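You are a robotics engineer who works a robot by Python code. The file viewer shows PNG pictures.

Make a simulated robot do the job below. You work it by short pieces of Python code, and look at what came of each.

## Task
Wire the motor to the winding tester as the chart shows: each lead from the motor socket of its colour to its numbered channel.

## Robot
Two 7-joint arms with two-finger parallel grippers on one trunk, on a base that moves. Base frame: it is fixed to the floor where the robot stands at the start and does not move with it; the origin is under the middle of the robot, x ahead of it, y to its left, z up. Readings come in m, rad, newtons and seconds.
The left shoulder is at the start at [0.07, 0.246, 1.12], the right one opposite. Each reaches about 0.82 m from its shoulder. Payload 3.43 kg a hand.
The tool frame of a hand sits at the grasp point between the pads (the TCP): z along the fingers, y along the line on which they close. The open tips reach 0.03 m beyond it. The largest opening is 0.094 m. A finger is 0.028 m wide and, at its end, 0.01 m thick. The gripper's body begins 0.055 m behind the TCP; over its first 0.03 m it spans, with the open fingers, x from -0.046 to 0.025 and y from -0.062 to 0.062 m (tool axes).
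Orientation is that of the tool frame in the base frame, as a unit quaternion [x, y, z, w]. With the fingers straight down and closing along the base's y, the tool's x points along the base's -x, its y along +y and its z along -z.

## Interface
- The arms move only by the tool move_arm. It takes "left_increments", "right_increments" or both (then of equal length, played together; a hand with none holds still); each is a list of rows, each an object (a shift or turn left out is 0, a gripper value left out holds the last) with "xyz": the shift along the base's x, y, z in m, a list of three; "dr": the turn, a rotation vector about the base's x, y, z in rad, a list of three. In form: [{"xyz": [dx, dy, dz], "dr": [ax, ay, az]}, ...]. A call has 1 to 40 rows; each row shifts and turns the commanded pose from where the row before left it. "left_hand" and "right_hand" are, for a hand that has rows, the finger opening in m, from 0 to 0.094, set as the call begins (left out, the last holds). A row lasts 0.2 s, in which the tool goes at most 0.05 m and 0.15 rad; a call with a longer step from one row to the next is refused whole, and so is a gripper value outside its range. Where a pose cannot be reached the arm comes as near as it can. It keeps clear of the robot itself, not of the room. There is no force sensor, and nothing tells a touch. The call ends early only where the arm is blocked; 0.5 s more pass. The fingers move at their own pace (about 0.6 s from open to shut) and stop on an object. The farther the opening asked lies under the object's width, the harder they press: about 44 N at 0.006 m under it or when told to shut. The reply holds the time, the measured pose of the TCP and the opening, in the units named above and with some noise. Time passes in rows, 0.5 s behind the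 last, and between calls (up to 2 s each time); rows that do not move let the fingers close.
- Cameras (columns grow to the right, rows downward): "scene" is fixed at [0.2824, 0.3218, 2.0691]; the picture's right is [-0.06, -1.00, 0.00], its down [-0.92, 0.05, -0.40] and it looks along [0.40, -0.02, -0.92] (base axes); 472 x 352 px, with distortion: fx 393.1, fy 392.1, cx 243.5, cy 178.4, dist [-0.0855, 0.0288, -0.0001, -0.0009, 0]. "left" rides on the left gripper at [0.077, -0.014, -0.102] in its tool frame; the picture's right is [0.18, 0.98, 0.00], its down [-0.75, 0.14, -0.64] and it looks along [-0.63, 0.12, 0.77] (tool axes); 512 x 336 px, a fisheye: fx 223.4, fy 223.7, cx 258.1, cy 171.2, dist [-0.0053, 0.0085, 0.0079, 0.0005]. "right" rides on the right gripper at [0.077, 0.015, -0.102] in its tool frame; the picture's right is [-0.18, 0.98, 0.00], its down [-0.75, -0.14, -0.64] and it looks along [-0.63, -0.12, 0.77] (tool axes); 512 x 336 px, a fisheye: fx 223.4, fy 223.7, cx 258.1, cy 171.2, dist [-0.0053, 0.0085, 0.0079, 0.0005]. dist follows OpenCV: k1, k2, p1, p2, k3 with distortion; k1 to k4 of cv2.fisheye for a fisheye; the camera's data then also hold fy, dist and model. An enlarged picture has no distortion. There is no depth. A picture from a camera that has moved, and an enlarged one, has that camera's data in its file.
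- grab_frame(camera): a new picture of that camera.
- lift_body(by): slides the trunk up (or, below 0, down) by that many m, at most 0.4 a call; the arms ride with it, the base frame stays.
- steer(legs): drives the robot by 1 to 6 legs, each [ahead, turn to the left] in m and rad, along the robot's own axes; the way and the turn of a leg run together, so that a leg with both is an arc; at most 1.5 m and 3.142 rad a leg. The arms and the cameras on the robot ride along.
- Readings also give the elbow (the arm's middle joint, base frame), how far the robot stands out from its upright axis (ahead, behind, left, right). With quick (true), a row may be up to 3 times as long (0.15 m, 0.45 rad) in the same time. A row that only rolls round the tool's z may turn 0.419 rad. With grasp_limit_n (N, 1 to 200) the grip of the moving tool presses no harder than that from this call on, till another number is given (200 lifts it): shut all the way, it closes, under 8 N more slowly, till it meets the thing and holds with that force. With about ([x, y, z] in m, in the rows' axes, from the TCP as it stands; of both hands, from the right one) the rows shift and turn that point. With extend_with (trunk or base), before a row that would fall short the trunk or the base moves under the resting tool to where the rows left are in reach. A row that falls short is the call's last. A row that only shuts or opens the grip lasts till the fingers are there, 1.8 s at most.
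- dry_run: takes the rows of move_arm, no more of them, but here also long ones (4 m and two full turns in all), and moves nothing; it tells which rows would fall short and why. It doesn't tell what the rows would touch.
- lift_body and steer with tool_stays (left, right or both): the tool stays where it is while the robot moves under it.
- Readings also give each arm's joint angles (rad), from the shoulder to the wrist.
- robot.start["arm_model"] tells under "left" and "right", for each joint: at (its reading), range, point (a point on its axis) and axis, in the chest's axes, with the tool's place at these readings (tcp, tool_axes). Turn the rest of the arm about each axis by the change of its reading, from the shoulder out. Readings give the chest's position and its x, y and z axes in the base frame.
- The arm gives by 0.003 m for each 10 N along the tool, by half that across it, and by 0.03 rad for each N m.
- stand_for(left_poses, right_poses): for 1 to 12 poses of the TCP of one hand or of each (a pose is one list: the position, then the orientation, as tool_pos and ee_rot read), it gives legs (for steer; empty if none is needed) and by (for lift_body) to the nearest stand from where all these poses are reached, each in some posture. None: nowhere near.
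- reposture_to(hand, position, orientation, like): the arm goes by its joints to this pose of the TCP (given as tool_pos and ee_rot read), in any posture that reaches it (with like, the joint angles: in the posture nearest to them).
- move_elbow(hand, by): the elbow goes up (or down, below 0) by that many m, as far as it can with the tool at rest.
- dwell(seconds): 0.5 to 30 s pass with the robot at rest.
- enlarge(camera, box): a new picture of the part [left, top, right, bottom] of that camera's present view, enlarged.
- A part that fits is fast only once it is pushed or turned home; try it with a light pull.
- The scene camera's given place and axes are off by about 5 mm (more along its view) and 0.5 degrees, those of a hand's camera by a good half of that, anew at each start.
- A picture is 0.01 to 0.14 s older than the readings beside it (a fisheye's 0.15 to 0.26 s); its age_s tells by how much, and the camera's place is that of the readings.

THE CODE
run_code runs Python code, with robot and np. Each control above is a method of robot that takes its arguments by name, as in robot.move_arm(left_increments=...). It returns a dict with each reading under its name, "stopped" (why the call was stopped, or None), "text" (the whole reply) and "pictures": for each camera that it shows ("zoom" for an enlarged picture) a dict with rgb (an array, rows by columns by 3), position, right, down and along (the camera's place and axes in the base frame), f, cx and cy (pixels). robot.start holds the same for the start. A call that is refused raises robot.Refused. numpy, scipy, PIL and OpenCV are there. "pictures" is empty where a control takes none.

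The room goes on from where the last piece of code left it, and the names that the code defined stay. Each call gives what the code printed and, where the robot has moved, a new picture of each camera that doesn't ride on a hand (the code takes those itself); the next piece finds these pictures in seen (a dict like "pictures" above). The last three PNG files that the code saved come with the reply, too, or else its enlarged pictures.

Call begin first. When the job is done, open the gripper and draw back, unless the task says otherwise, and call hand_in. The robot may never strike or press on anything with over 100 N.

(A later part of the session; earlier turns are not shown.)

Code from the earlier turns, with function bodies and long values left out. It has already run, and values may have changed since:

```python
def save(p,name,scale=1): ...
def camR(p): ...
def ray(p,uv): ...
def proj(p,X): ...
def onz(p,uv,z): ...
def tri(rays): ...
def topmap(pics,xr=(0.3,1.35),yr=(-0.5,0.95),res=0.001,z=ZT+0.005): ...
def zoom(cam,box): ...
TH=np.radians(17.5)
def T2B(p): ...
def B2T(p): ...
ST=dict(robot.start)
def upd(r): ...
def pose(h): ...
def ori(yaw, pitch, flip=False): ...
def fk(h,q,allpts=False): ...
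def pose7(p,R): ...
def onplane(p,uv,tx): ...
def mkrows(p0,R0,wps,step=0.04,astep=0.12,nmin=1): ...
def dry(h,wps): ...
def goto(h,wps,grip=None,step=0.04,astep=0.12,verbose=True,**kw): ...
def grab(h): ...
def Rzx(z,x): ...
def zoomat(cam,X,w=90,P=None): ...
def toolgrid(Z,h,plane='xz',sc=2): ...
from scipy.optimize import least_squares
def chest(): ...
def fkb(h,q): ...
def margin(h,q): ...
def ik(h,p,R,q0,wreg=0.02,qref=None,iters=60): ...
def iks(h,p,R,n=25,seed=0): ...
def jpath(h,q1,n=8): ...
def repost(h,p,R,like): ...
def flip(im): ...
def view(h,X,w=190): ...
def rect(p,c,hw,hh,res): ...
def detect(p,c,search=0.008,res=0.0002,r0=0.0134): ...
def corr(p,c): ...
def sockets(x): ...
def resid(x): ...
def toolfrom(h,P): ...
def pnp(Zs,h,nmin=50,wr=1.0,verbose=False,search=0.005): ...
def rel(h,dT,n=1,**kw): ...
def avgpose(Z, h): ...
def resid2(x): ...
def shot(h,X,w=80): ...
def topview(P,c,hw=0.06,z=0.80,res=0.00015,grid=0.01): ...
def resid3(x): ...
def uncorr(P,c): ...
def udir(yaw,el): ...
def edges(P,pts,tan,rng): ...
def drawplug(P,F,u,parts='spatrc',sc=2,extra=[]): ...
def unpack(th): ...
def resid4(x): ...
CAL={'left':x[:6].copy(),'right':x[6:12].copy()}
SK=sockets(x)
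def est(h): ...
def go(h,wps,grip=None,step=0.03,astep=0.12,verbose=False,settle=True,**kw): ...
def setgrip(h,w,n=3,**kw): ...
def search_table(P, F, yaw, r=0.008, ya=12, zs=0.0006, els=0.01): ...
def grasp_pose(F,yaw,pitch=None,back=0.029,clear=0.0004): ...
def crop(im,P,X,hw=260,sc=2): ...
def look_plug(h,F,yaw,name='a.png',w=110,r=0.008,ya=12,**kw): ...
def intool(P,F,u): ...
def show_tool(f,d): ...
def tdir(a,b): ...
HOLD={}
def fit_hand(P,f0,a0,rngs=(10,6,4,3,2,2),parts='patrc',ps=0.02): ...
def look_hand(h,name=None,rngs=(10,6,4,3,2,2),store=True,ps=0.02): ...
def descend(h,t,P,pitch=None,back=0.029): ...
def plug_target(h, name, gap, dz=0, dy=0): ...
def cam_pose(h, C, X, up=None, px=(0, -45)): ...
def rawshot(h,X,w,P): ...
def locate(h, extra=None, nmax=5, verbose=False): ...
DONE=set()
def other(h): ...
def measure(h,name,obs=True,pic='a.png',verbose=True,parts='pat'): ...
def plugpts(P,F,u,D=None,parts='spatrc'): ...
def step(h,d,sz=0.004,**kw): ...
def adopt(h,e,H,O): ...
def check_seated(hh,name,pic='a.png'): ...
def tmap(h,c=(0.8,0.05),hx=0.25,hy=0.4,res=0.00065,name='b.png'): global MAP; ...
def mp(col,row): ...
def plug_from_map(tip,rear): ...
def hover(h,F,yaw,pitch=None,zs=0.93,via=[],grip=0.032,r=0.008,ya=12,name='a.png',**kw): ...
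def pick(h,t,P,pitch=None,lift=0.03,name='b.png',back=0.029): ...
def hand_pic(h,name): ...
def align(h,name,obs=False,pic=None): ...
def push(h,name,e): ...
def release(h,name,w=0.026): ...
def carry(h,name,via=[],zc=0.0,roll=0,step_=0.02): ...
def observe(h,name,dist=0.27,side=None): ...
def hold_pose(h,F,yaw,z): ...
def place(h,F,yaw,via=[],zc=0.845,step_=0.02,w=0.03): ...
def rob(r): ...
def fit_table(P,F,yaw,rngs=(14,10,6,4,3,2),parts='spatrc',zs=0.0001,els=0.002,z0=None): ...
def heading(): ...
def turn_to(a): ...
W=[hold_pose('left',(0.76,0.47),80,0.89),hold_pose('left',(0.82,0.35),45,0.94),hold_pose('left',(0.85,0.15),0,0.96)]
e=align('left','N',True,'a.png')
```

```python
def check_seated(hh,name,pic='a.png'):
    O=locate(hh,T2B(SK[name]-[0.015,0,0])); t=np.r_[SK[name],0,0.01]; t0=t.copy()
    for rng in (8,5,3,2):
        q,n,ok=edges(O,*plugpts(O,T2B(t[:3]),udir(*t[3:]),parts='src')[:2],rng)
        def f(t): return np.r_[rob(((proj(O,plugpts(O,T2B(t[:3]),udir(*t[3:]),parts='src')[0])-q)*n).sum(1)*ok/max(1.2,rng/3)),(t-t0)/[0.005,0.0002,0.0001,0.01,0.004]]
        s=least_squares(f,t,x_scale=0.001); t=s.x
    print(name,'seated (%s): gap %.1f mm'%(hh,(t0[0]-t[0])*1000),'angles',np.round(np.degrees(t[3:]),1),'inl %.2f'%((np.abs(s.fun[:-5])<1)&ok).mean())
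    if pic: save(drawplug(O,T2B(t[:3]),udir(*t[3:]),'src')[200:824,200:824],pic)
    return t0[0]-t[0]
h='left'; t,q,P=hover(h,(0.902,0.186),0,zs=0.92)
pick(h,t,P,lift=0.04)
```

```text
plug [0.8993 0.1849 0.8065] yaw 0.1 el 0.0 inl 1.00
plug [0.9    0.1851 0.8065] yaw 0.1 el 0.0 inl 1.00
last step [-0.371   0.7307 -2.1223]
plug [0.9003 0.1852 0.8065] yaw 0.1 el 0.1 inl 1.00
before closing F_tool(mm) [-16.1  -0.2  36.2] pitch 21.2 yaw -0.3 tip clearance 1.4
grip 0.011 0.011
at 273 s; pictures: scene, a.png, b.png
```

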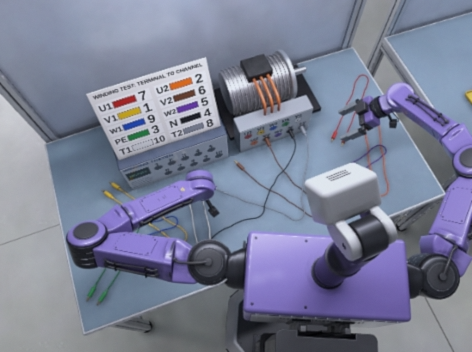

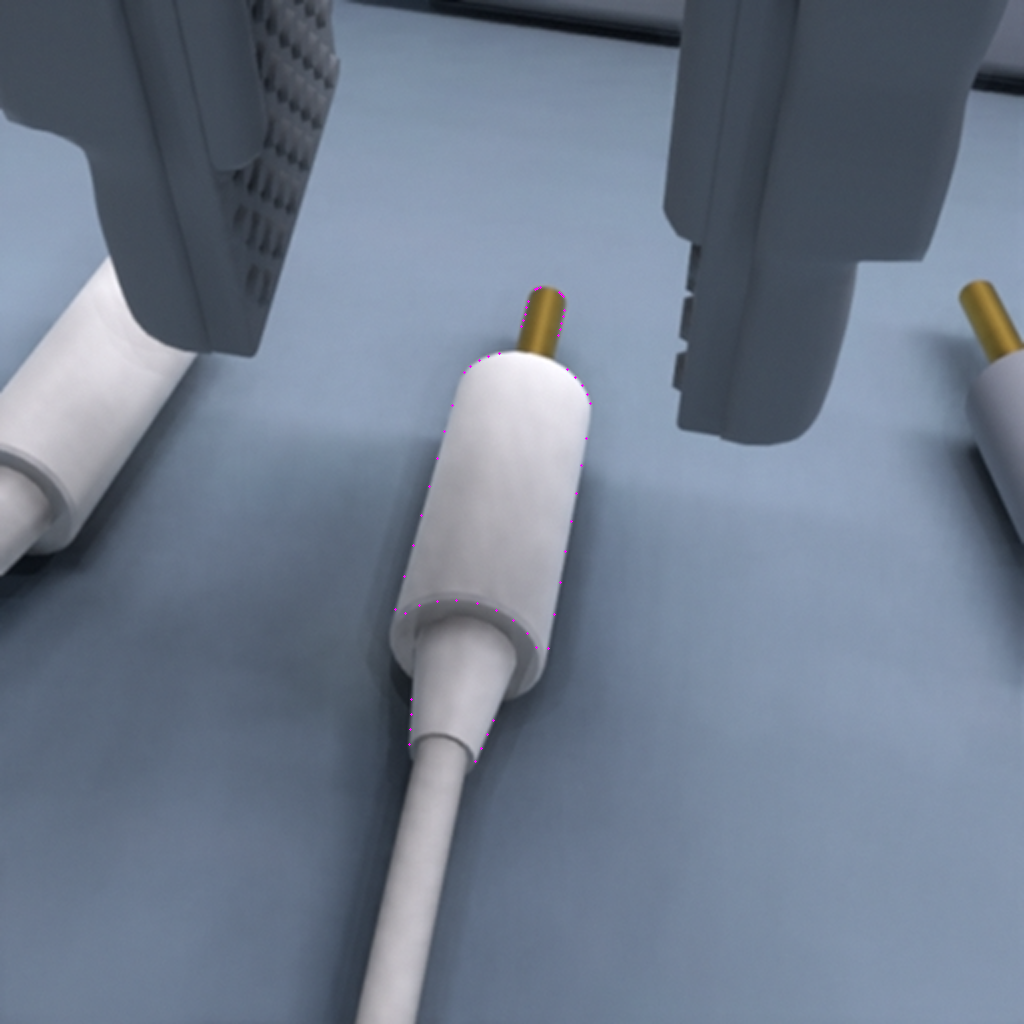

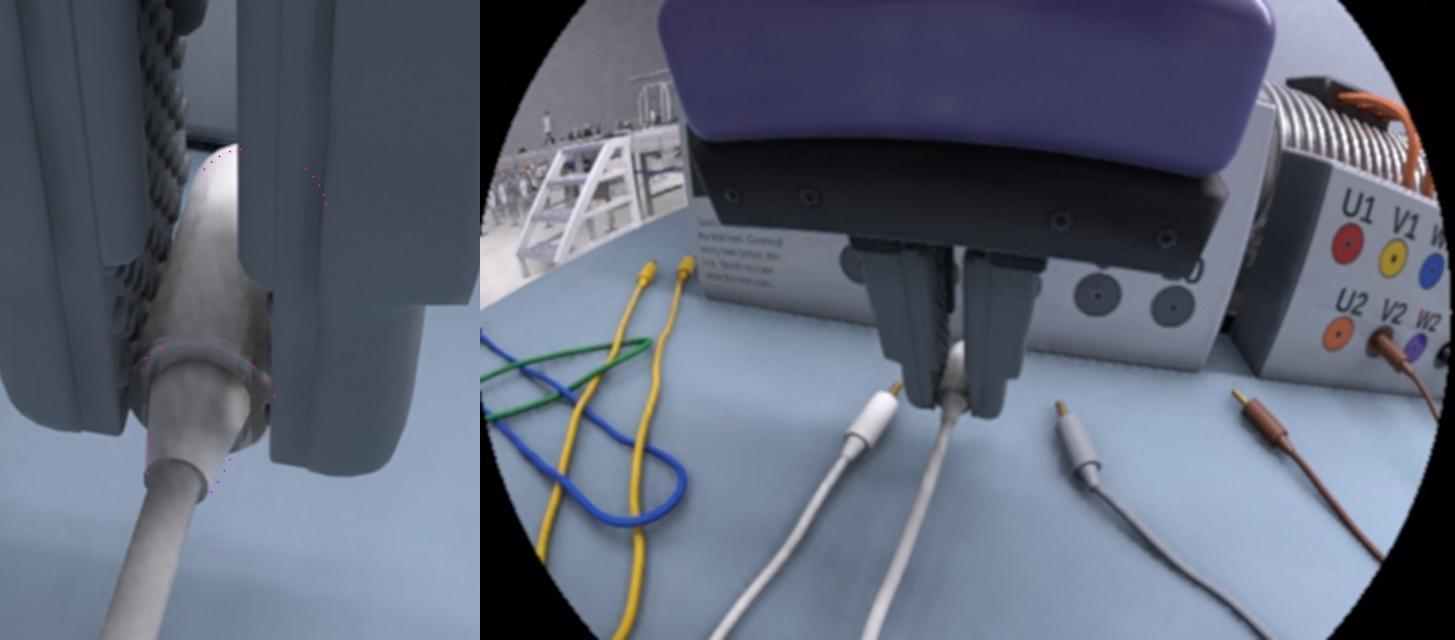

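```python
YOFF={'left':0.0004,'right':0.0001}; HOLD['left'][1]=YOFF['left']
_descend=descend
def descend(h,t,P,pitch=None,back=0.030):
    P=_descend(h,t,P,pitch,back); HOLD[h][1]=YOFF[h]; return P
observe('right','T1')
carry('left','T1',via=[hold_pose('left',(0.88,0.08),-15,0.925),hold_pose('left',(0.86,-0.12),-20,0.925)])
e=align('left','T1',True,'a.png'); save(flip(grab('right')),'b.png',2)
```

```text
own [-21.5  -1.7   2.1] observer [-21.3  -1.6   2.5]
start [-21.3  -1.6   2.5] rings 5
 aligned [-4.2  0.4 -1.6] rings 5
 aligned [-4.   0.1 -0.3] rings 5
own [-4.   0.1 -0.3] observer [-4.2  0.1 -0.2]
at 285 s; pictures: scene, a.png, b.png
```

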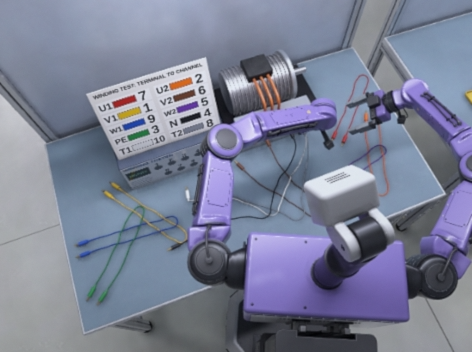

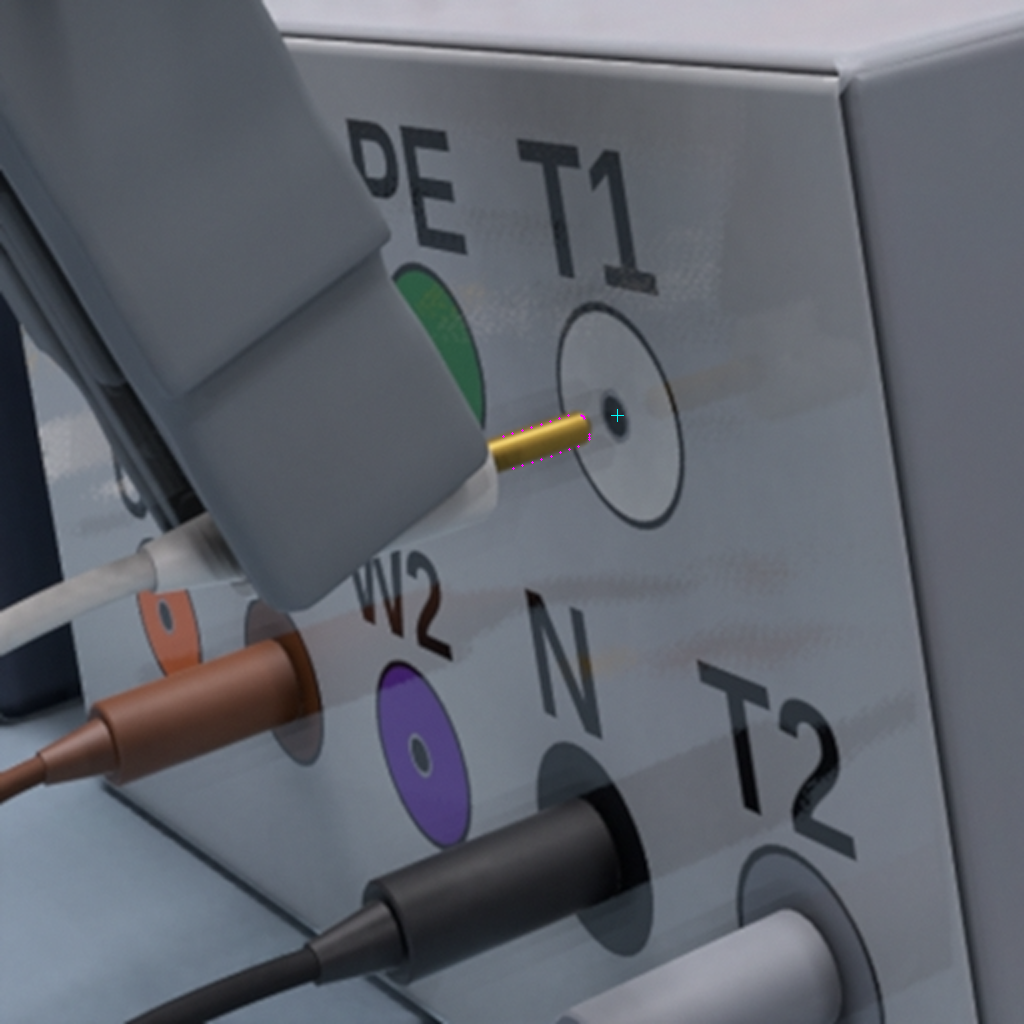

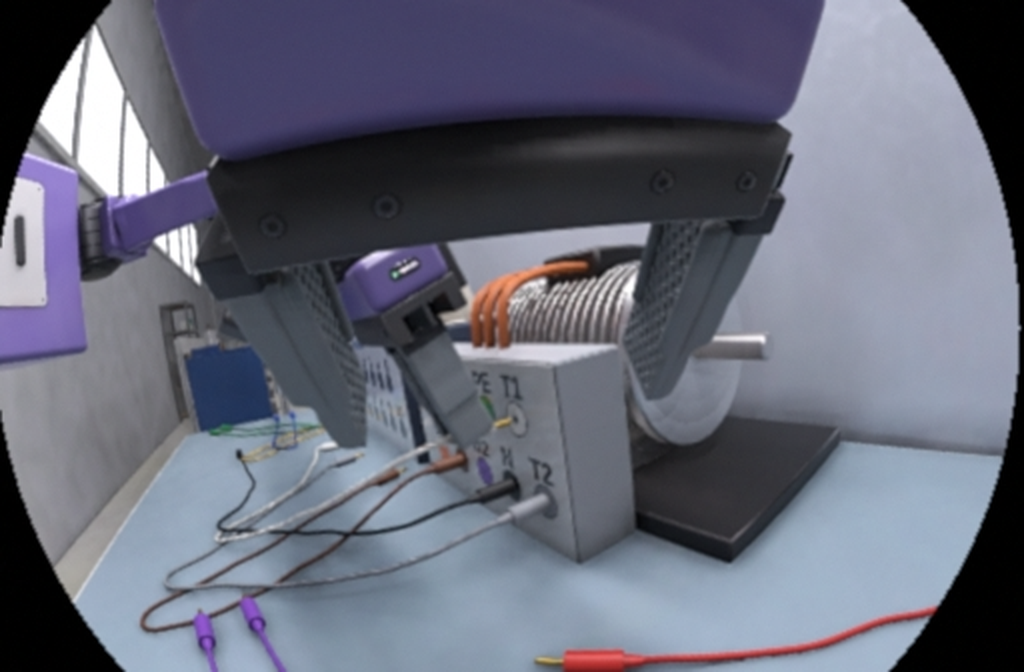

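```python
def release(h,name,w=0.026):
    setgrip(h,w); upd(robot.dwell(seconds=0.5)); p,R=est(h); q=p-0.035*R[:,2]
    go(h,[(q,R),(q+T2B([-0.025,0,0.02]),R)],step=0.012); DONE.add(name)
    return check_seated(h,name,None)
push('left','T1',e); release('left','T1'); check_seated('right','T1','a.png')
go('left',[(T2B([0.87,-0.15,1.01]),ori(0,15)),(T2B([0.85,0.04,1.0]),ori(0,0))],grip=0.094); tmap('left',(0.8,0.05))
```

```text
depths [np.float64(3.9), np.float64(8.1), np.float64(10.7), np.float64(12.4), np.float64(15.3), np.float64(16.5), np.float64(16.9)] lag 6.2 lat [ 0.3 -0.1]
eased [16.9  0.3 -0.1]
T1 seated (left): gap -0.3 mm angles [-0.2  0.6] inl 1.00
T1 seated (right): gap -0.0 mm angles [-0.8  0.1] inl 1.00
at 301 s; pictures: scene, a.png, b.png
```

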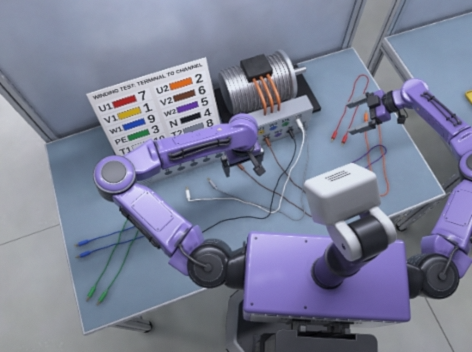

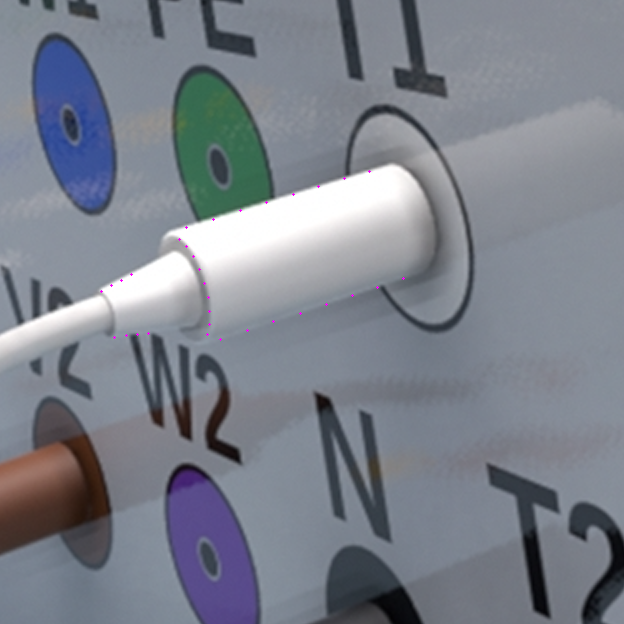

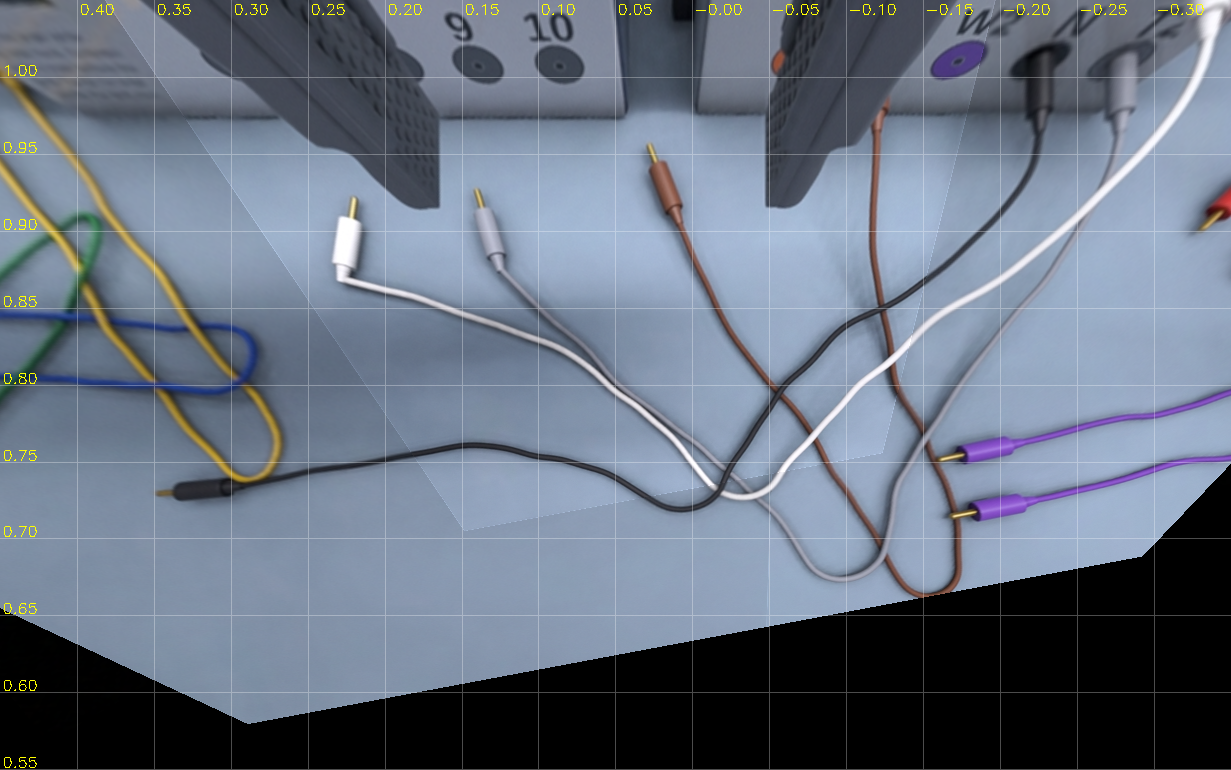

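```python
go('right',[(T2B([0.80,-0.36,1.02]),ori(30,15))]); turn_to(0)
F,yaw=plug_from_map((477,188),(497,257)); print(F,yaw)
h='left'; t,q,P=hover(h,F,yaw,zs=0.92,name=None); assert q>0.7
pick(h,t,P,lift=0.04); carry(h,'8'); observe('right','8'); e=align(h,'8',True,'a.png')
```

```text
heading 0.7 None [0.3887 0.0319 0.    ] [ 1.81  0.34  1.32  1.7  -0.88 -1.65  1.81] [ 2.96  0.36 -0.44  2.18  0.13 -0.58 -0.89]
[0.9124 0.1355] 16.164499152256912
plug [0.9116 0.1367 0.8065] yaw 16.4 el 0.0 inl 1.00
plug [0.9119 0.1366 0.8065] yaw 16.4 el 0.1 inl 0.98
last step [ 0.6601  0.2243 -3.1697]
plug [0.9129 0.1357 0.8065] yaw 16.3 el 0.1 inl 0.98
before closing F_tool(mm) [-16.5  -0.8  35.1] pitch 20.8 yaw 0.0 tip clearance 0.4
grip 0.0109 0.0108
own [-19.   -0.8   0.1] observer [-18.5  -0.8   0. ]
start [-18.5  -0.8   0. ] rings 5
 aligned [-4.2 -0.9  0.7] rings 4
 aligned [-3.6  0.1  0.4] rings 4
own [-3.6  0.1  0.4] observer [-3.5  0.1  0.3]
at 324 s; pictures: scene, b.png, a.png
```

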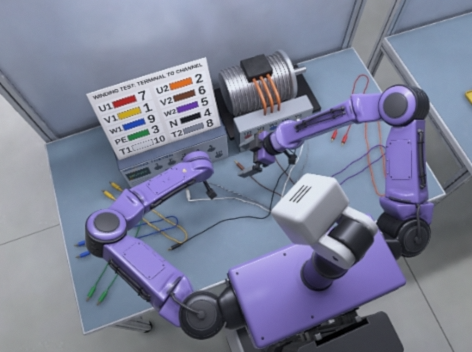

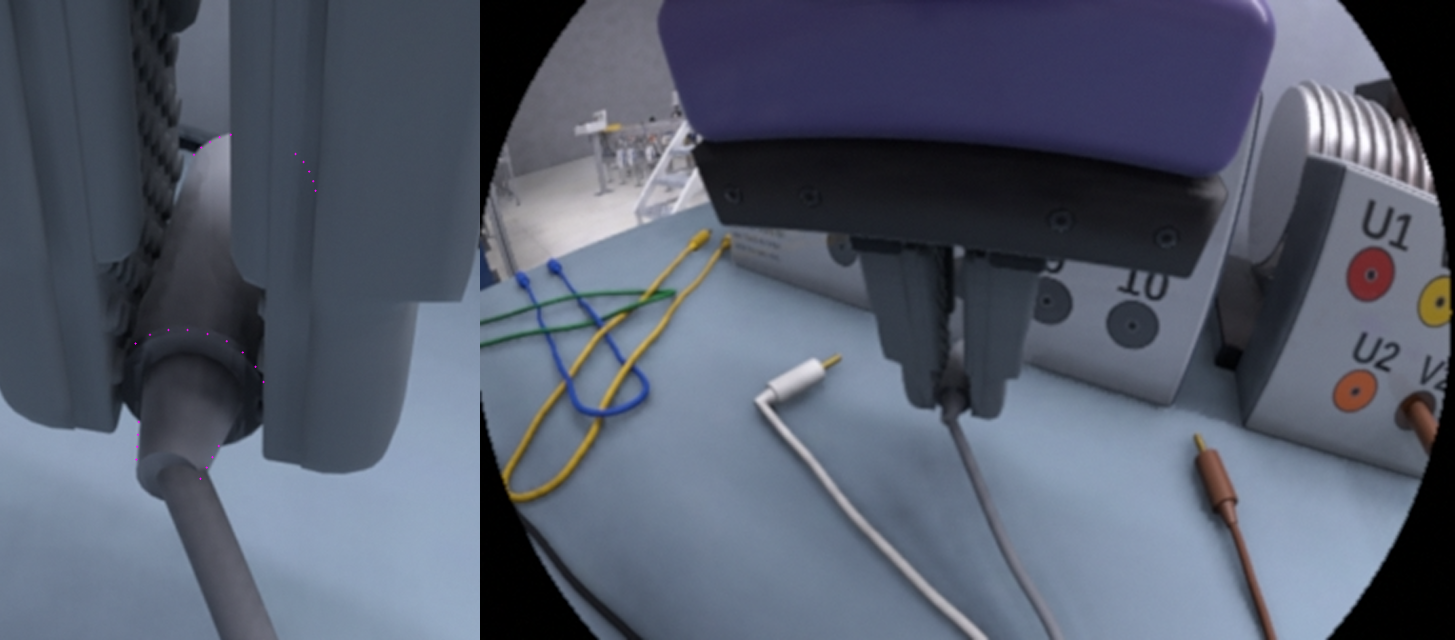

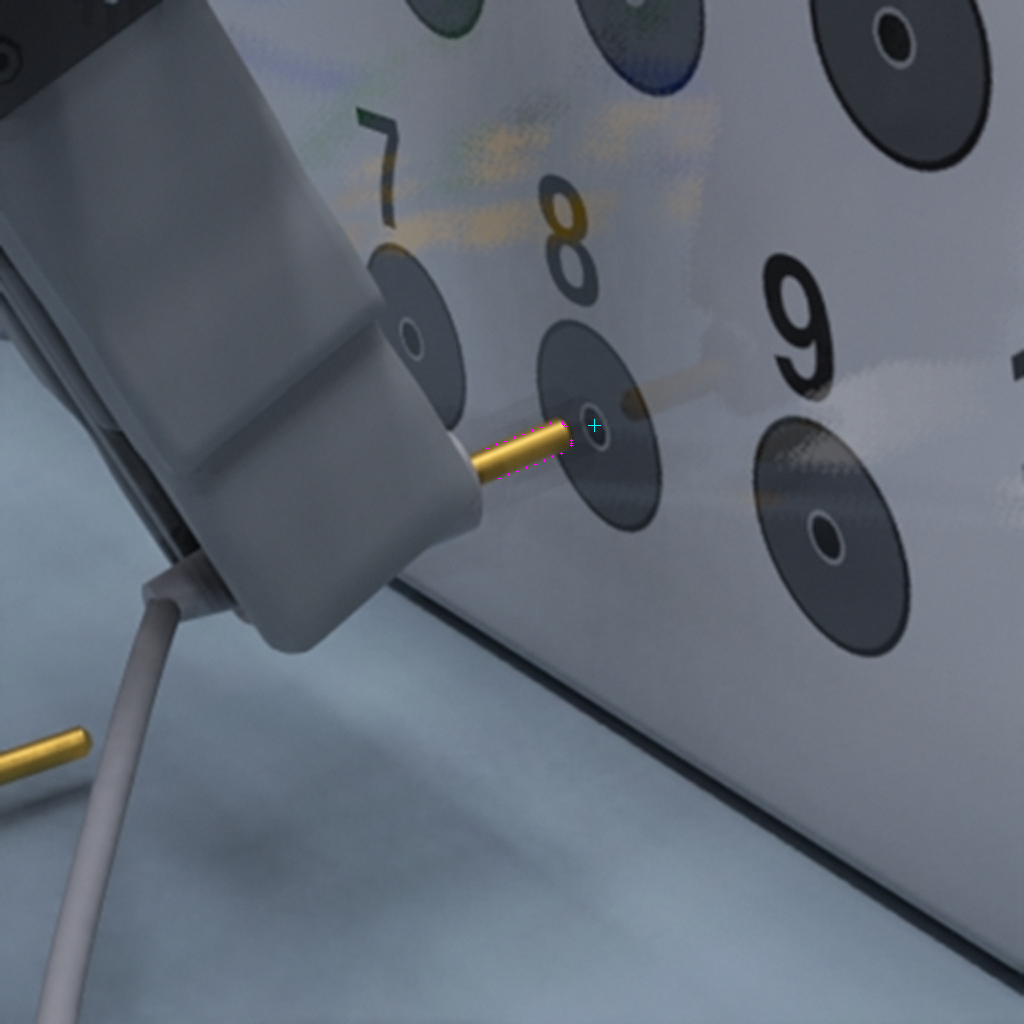

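```python
push(h,'8',e); release(h,'8'); check_seated('right','8','c.png')
t,q,P=hover(h,(0.907,0.222),-7,zs=0.92); save(flip(grab('right')),'b.png',2)
```

```text
depths [np.float64(4.0), np.float64(8.2), np.float64(11.4), np.float64(12.5), np.float64(16.2), np.float64(16.8), np.float64(16.8)] lag 6.3 lat [ 0.2 -0.6]
eased [16.8  0.2 -0.5]
8 seated (left): gap 0.6 mm angles [-0.2  0.6] inl 0.94
8 seated (right): gap -0.1 mm angles [-0.   0.6] inl 1.00
plug [0.9075 0.2228 0.8065] yaw -8.9 el 0.1 inl 0.97
at 340 s; pictures: scene, c.png, a.png, b.png
```

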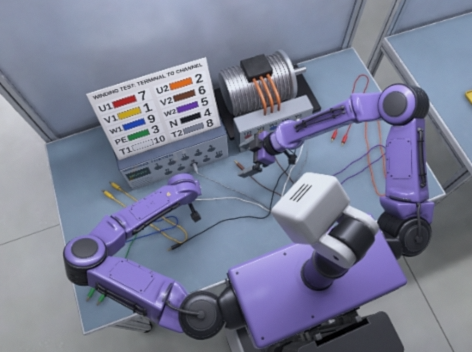

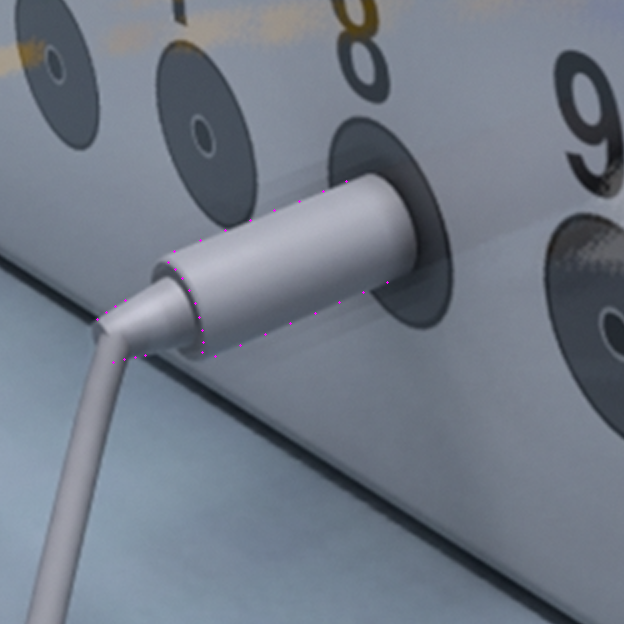

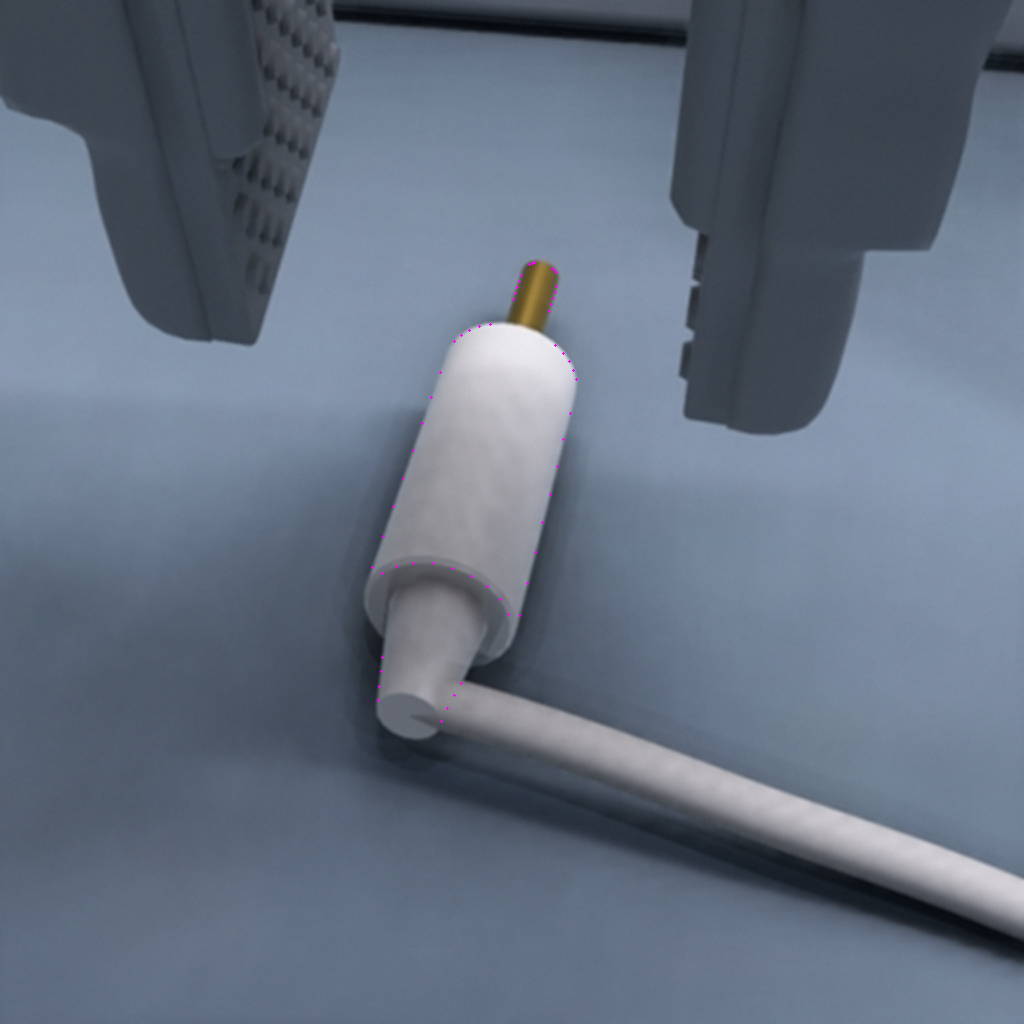

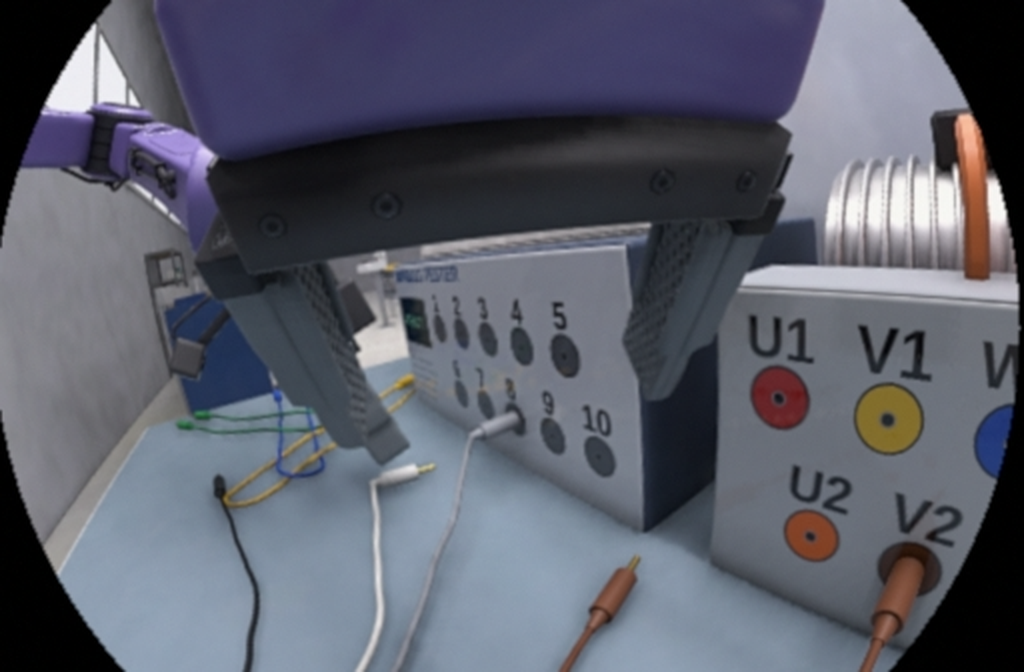

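```python
pick(h,t,P,lift=0.04); observe('right','10'); carry(h,'10',via=[hold_pose(h,(0.90,0.12),0,0.88)],zc=0.90); e=align(h,'10',True,'a.png'); save(flip(grab('right')),'c.png',2)
```

```text
plug [0.9068 0.2228 0.8065] yaw -8.9 el 0.1 inl 0.93
last step [ 0.4477 -0.2938 -1.6285]
plug [0.9065 0.2225 0.8065] yaw -8.9 el 0.1 inl 0.93
before closing F_tool(mm) [-15.7  -0.2  35.5] pitch 20.9 yaw -0.0 tip clearance 1.1
grip 0.0112 0.0112
own [-20.    1.1   0.1] observer [-20.5   1.3   0.4]
start [-20.5   1.3   0.4] rings 5
 aligned [-5.1 -1.2  0.8] rings 5
 aligned [-3.7 -0.6 -0.4] rings 5
own [-3.7 -0.6 -0.4] observer [-3.6 -0.5 -0.2]
at 354 s; pictures: scene, b.png, a.png, c.png
```

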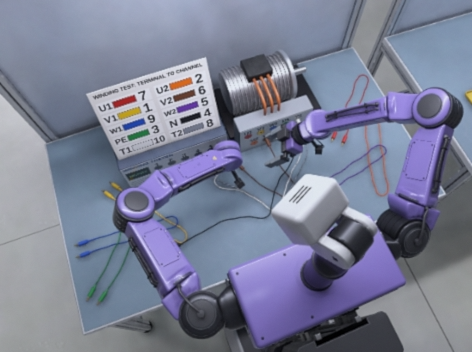

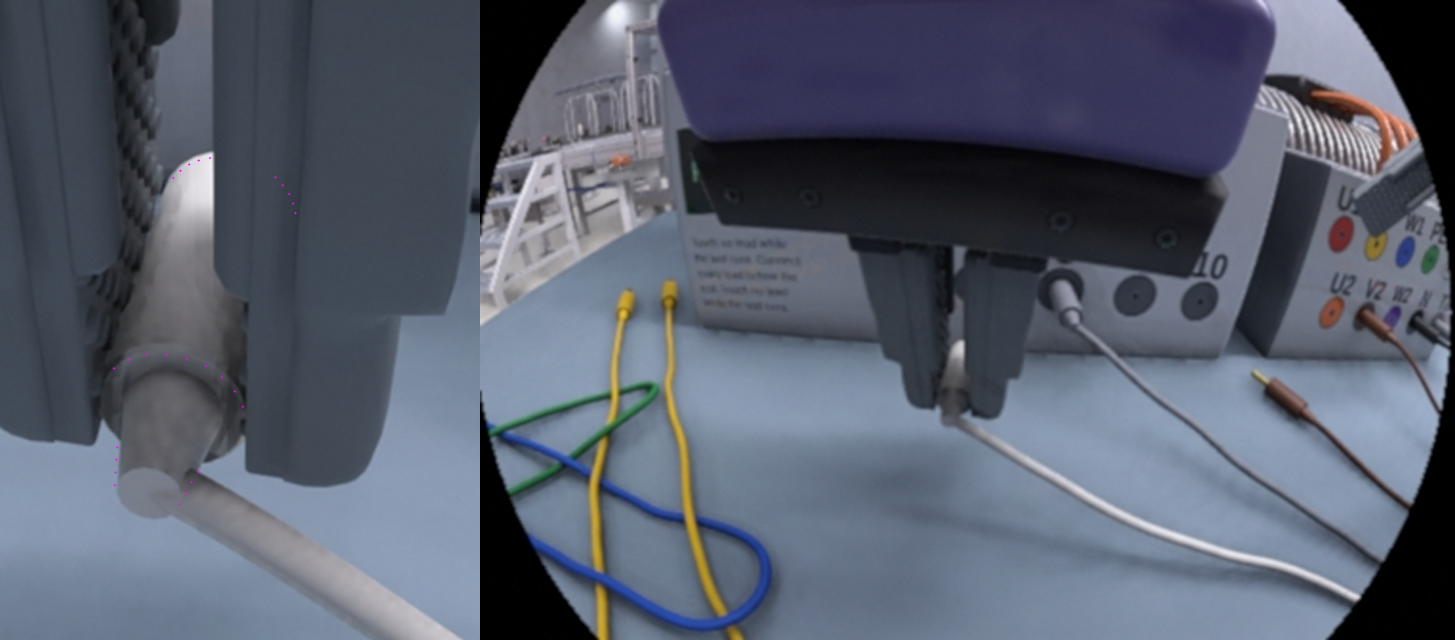

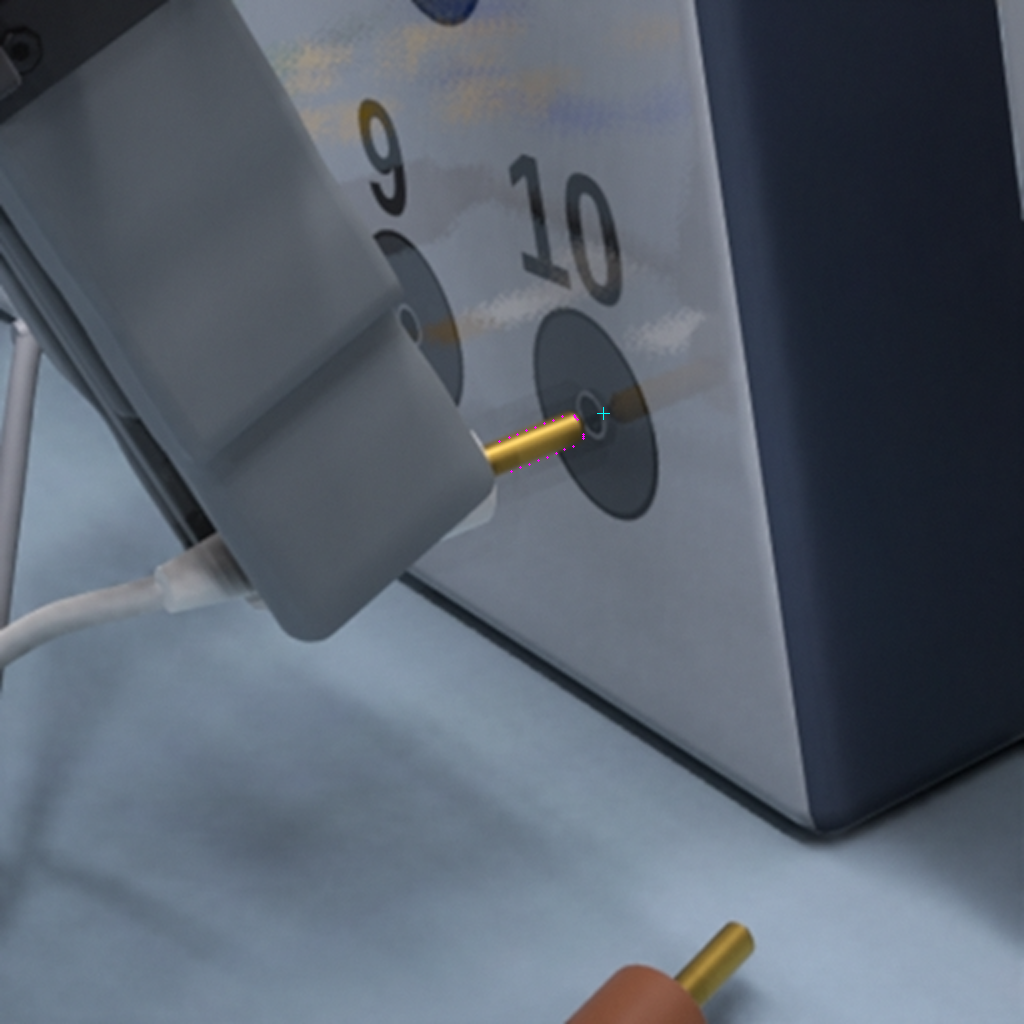

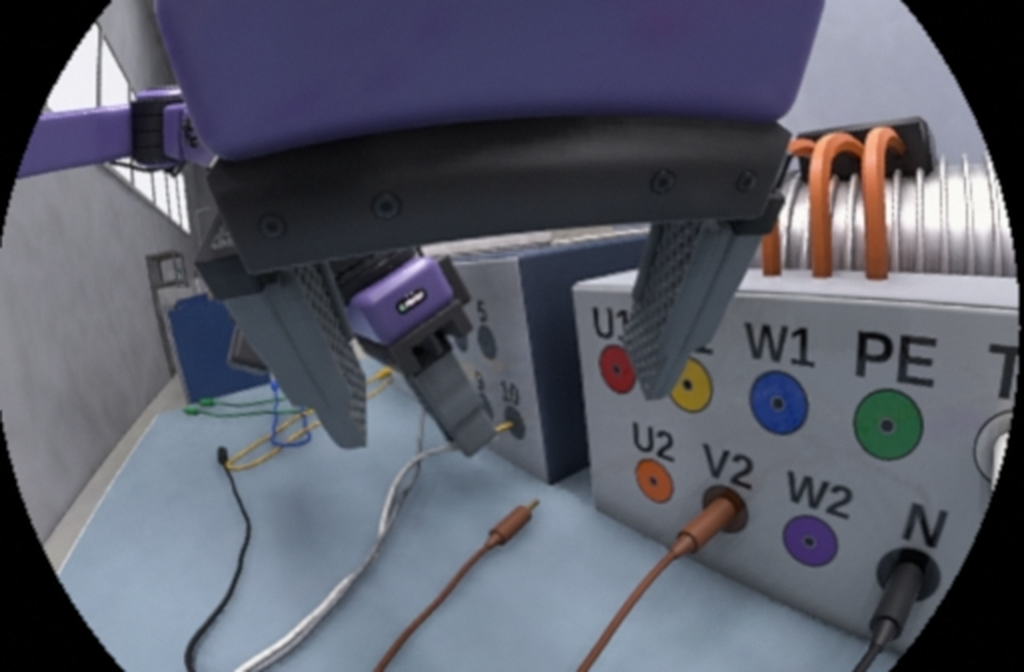

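```python
def ringobs(h,nmin=55):
    P=grab(h); out=[]
    for n,s in SK.items():
        X=T2B(s); u=proj(P,X)
        if np.hypot(u[0]-258,u[1]-171)>230 or not 15<u[1]<320 or np.linalg.norm(X-P['position'])>0.42: continue
        Z=corr(rawshot(h,X,80,P),CAL[h]); d=detect(Z,s,search=0.006,r0=0.0136)
        if d and d['n']>=nmin and abs(d['r']-0.01365)<0.0004: out.append((Z,n,d['uv']))
    print(h,[o[1] for o in out]); return out
JV=[ringobs('left'),ringobs('right')]
def fitjoint():
    def f(x):
        out=[]
        for k,ob in enumerate(JV):
            c=x[3+6*k:9+6*k]; out+=[(proj(corr(Z,c),T2B(SK[n]+(x[:3] if n.isdigit() else 0)))-uv)/0.3 for Z,n,uv in ob]+[c[:3]/0.001,c[3:]/0.003]
        return np.concatenate(out+[x[:3]/0.002])
    s=least_squares(f,np.zeros(3+6*len(JV)),x_scale=0.001,loss='soft_l1'); print(s.x[:3]*1000,np.sqrt(np.diag(np.linalg.inv(s.jac.T@s.jac)))[:3]*1000,s.fun.std()); return s.x[:3]
d=fitjoint()
```

```text
left ['1', '2', '6', '7', '8', 'U1', 'V1', 'U2', 'V2', 'W2']
right ['5', '10', 'U1', 'W1', 'PE', 'U2', 'V2', 'W2']
[-1.3843 -0.2199  0.4358] [0.1753 0.145  0.1037] 0.40678514493871293
at 354 s; pictures: 1353_zoom.png, 1354_zoom.png, 1355_zoom.png
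```

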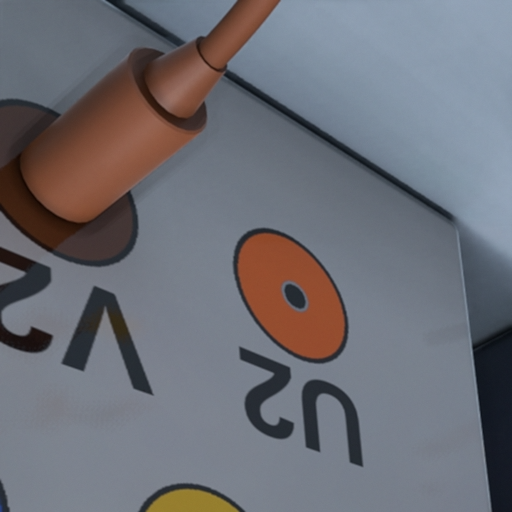

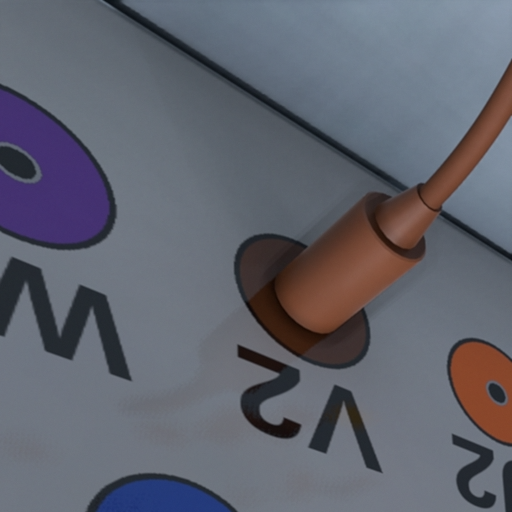

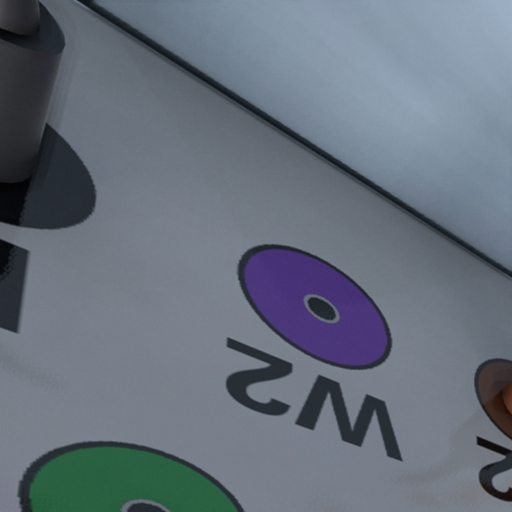

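```python
for n in SK: SK[n]=SK[n]+(d/2 if n.isdigit() else -d/2)
e,H,O=measure(h,'10',True,pic='a.png'); adopt(h,e,H,O); e=O['e']
if np.hypot(*e[1:])>0.0009: e=align(h,'10')
push(h,'10',e); release(h,'10'); check_seated('right','10','c.png')
go('left',[(T2B([0.87,0.08,0.99]),ori(0,15)),(T2B([0.85,0.08,1.0]),ori(0,0))],grip=0.094); tmap('left',(0.8,0.05))
```

```text
left rings [('V1', 72), ('U2', 72), ('7', 72), ('6', 72), ('1', 72)] rms 0.31 [-0.6  0.1 -0.4  0.3  0.2 -0.6]
own: tip-socket mm [-2.9 -0.2 -0.6] yaw,el [-0.2  0. ]
right rings [('PE', 72), ('W1', 72), ('W2', 72), ('U1', 59), ('U2', 72)] rms 0.39 [ 0.   0.4  0.6  1.8  0.6 -1.6]
both: tip-socket mm [-2.2 -0.2 -0.6] yaw,el [-0.2  0.1] inl 1.00
depths [np.float64(3.9), np.float64(8.5), np.float64(11.1), np.float64(12.1), np.float64(16.0), np.float64(16.2)] lag 5.1 lat [ 0.3 -0.3]
eased [16.2  0.3 -0.2]
10 seated (left): gap -0.4 mm angles [-0.3  0.6] inl 0.97
10 seated (right): gap -0.3 mm angles [-0.8  0.3] inl 1.00
at 369 s; pictures: scene, a.png, c.png, b.png
```

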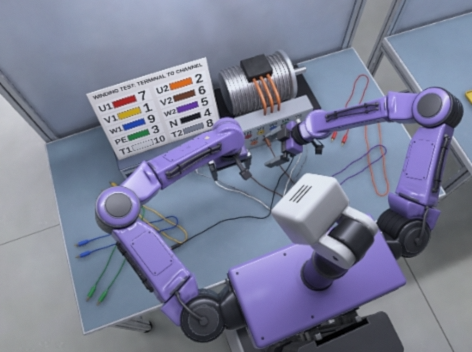

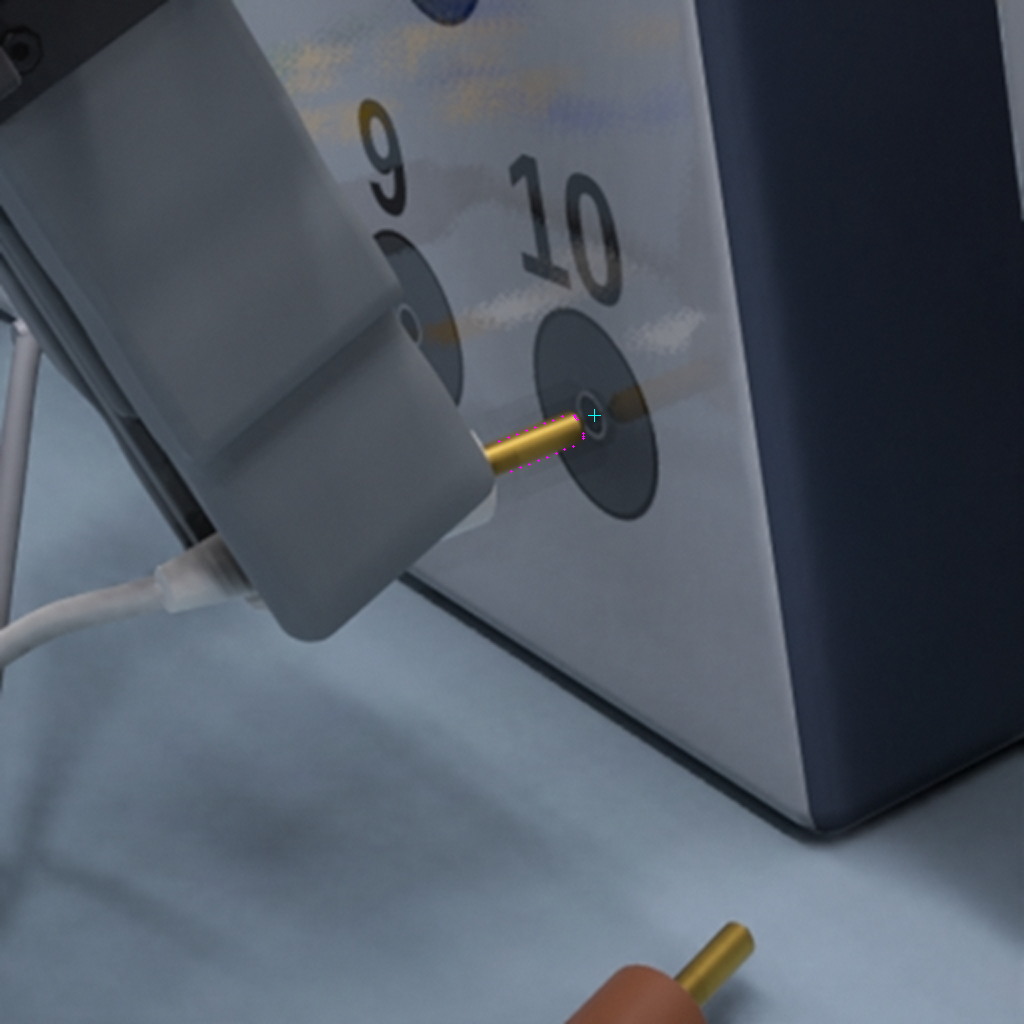

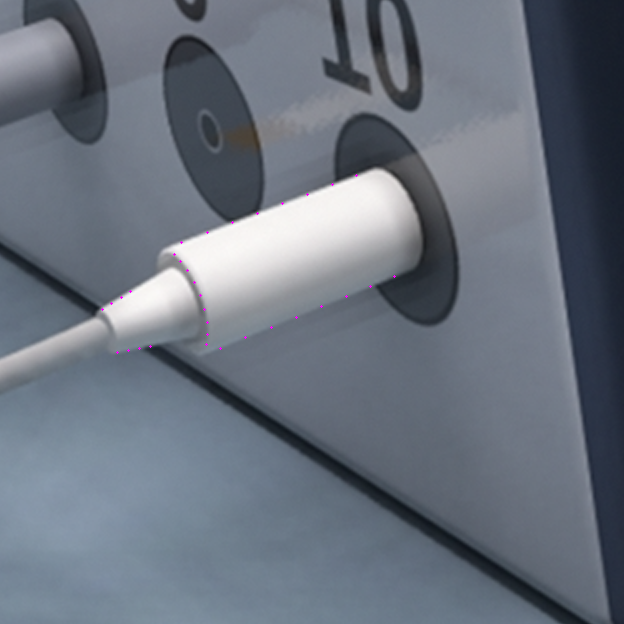

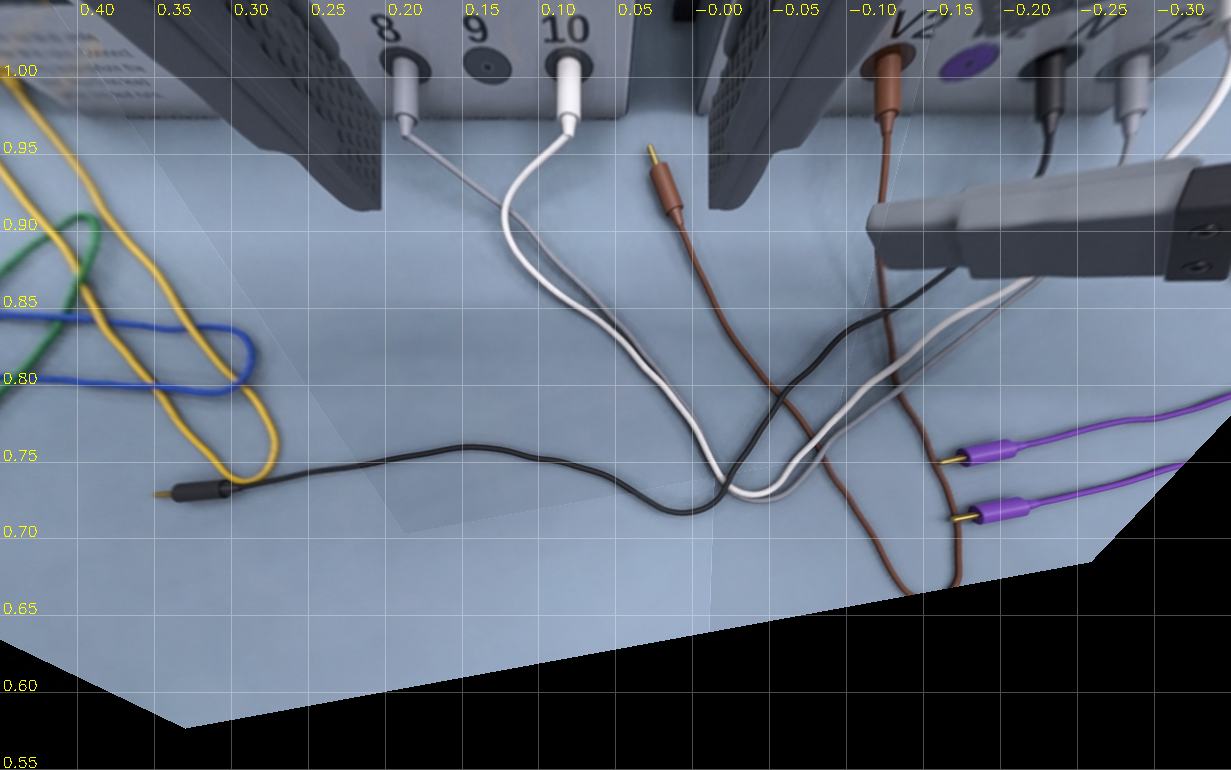

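```python
go('right',[(T2B([0.82,-0.25,1.02]),ori(50,20))])
h='left'; t,q,P=hover(h,(0.943,0.024),21,zs=0.93,name=None); assert q>0.7
pick(h,t,P,lift=0.04); carry(h,'6',via=[hold_pose(h,(0.91,0.10),15,0.885),hold_pose(h,(0.90,0.22),10,0.885)],zc=0.912)
observe('right','6'); e=align(h,'6',True,'a.png'); save(flip(grab('right')),'c.png',2)
```

```text
plug [0.9415 0.0229 0.8065] yaw 21.1 el -0.0 inl 0.98
plug [0.9417 0.023  0.8065] yaw 21.2 el -0.0 inl 0.97
last step [-0.4127 -0.9339 -1.2513]
plug [0.9421 0.0241 0.8065] yaw 21.3 el 0.1 inl 0.98
before closing F_tool(mm) [-16.9   0.4  36.7] pitch 21.1 yaw 0.2 tip clearance 1.6
grip 0.0109 0.0109
own [-19.    1.6   0.4] observer [-19.4   1.8   1. ]
start [-19.4   1.8   1. ] rings 5
 aligned [-5.3 -0.2  1.1] rings 5
 aligned [-4.1 -0.6  0.6] rings 5
own [-4.1 -0.6  0.7] observer [-4.1 -0.5  0.8]
at 391 s; pictures: scene, b.png, a.png, c.png
```

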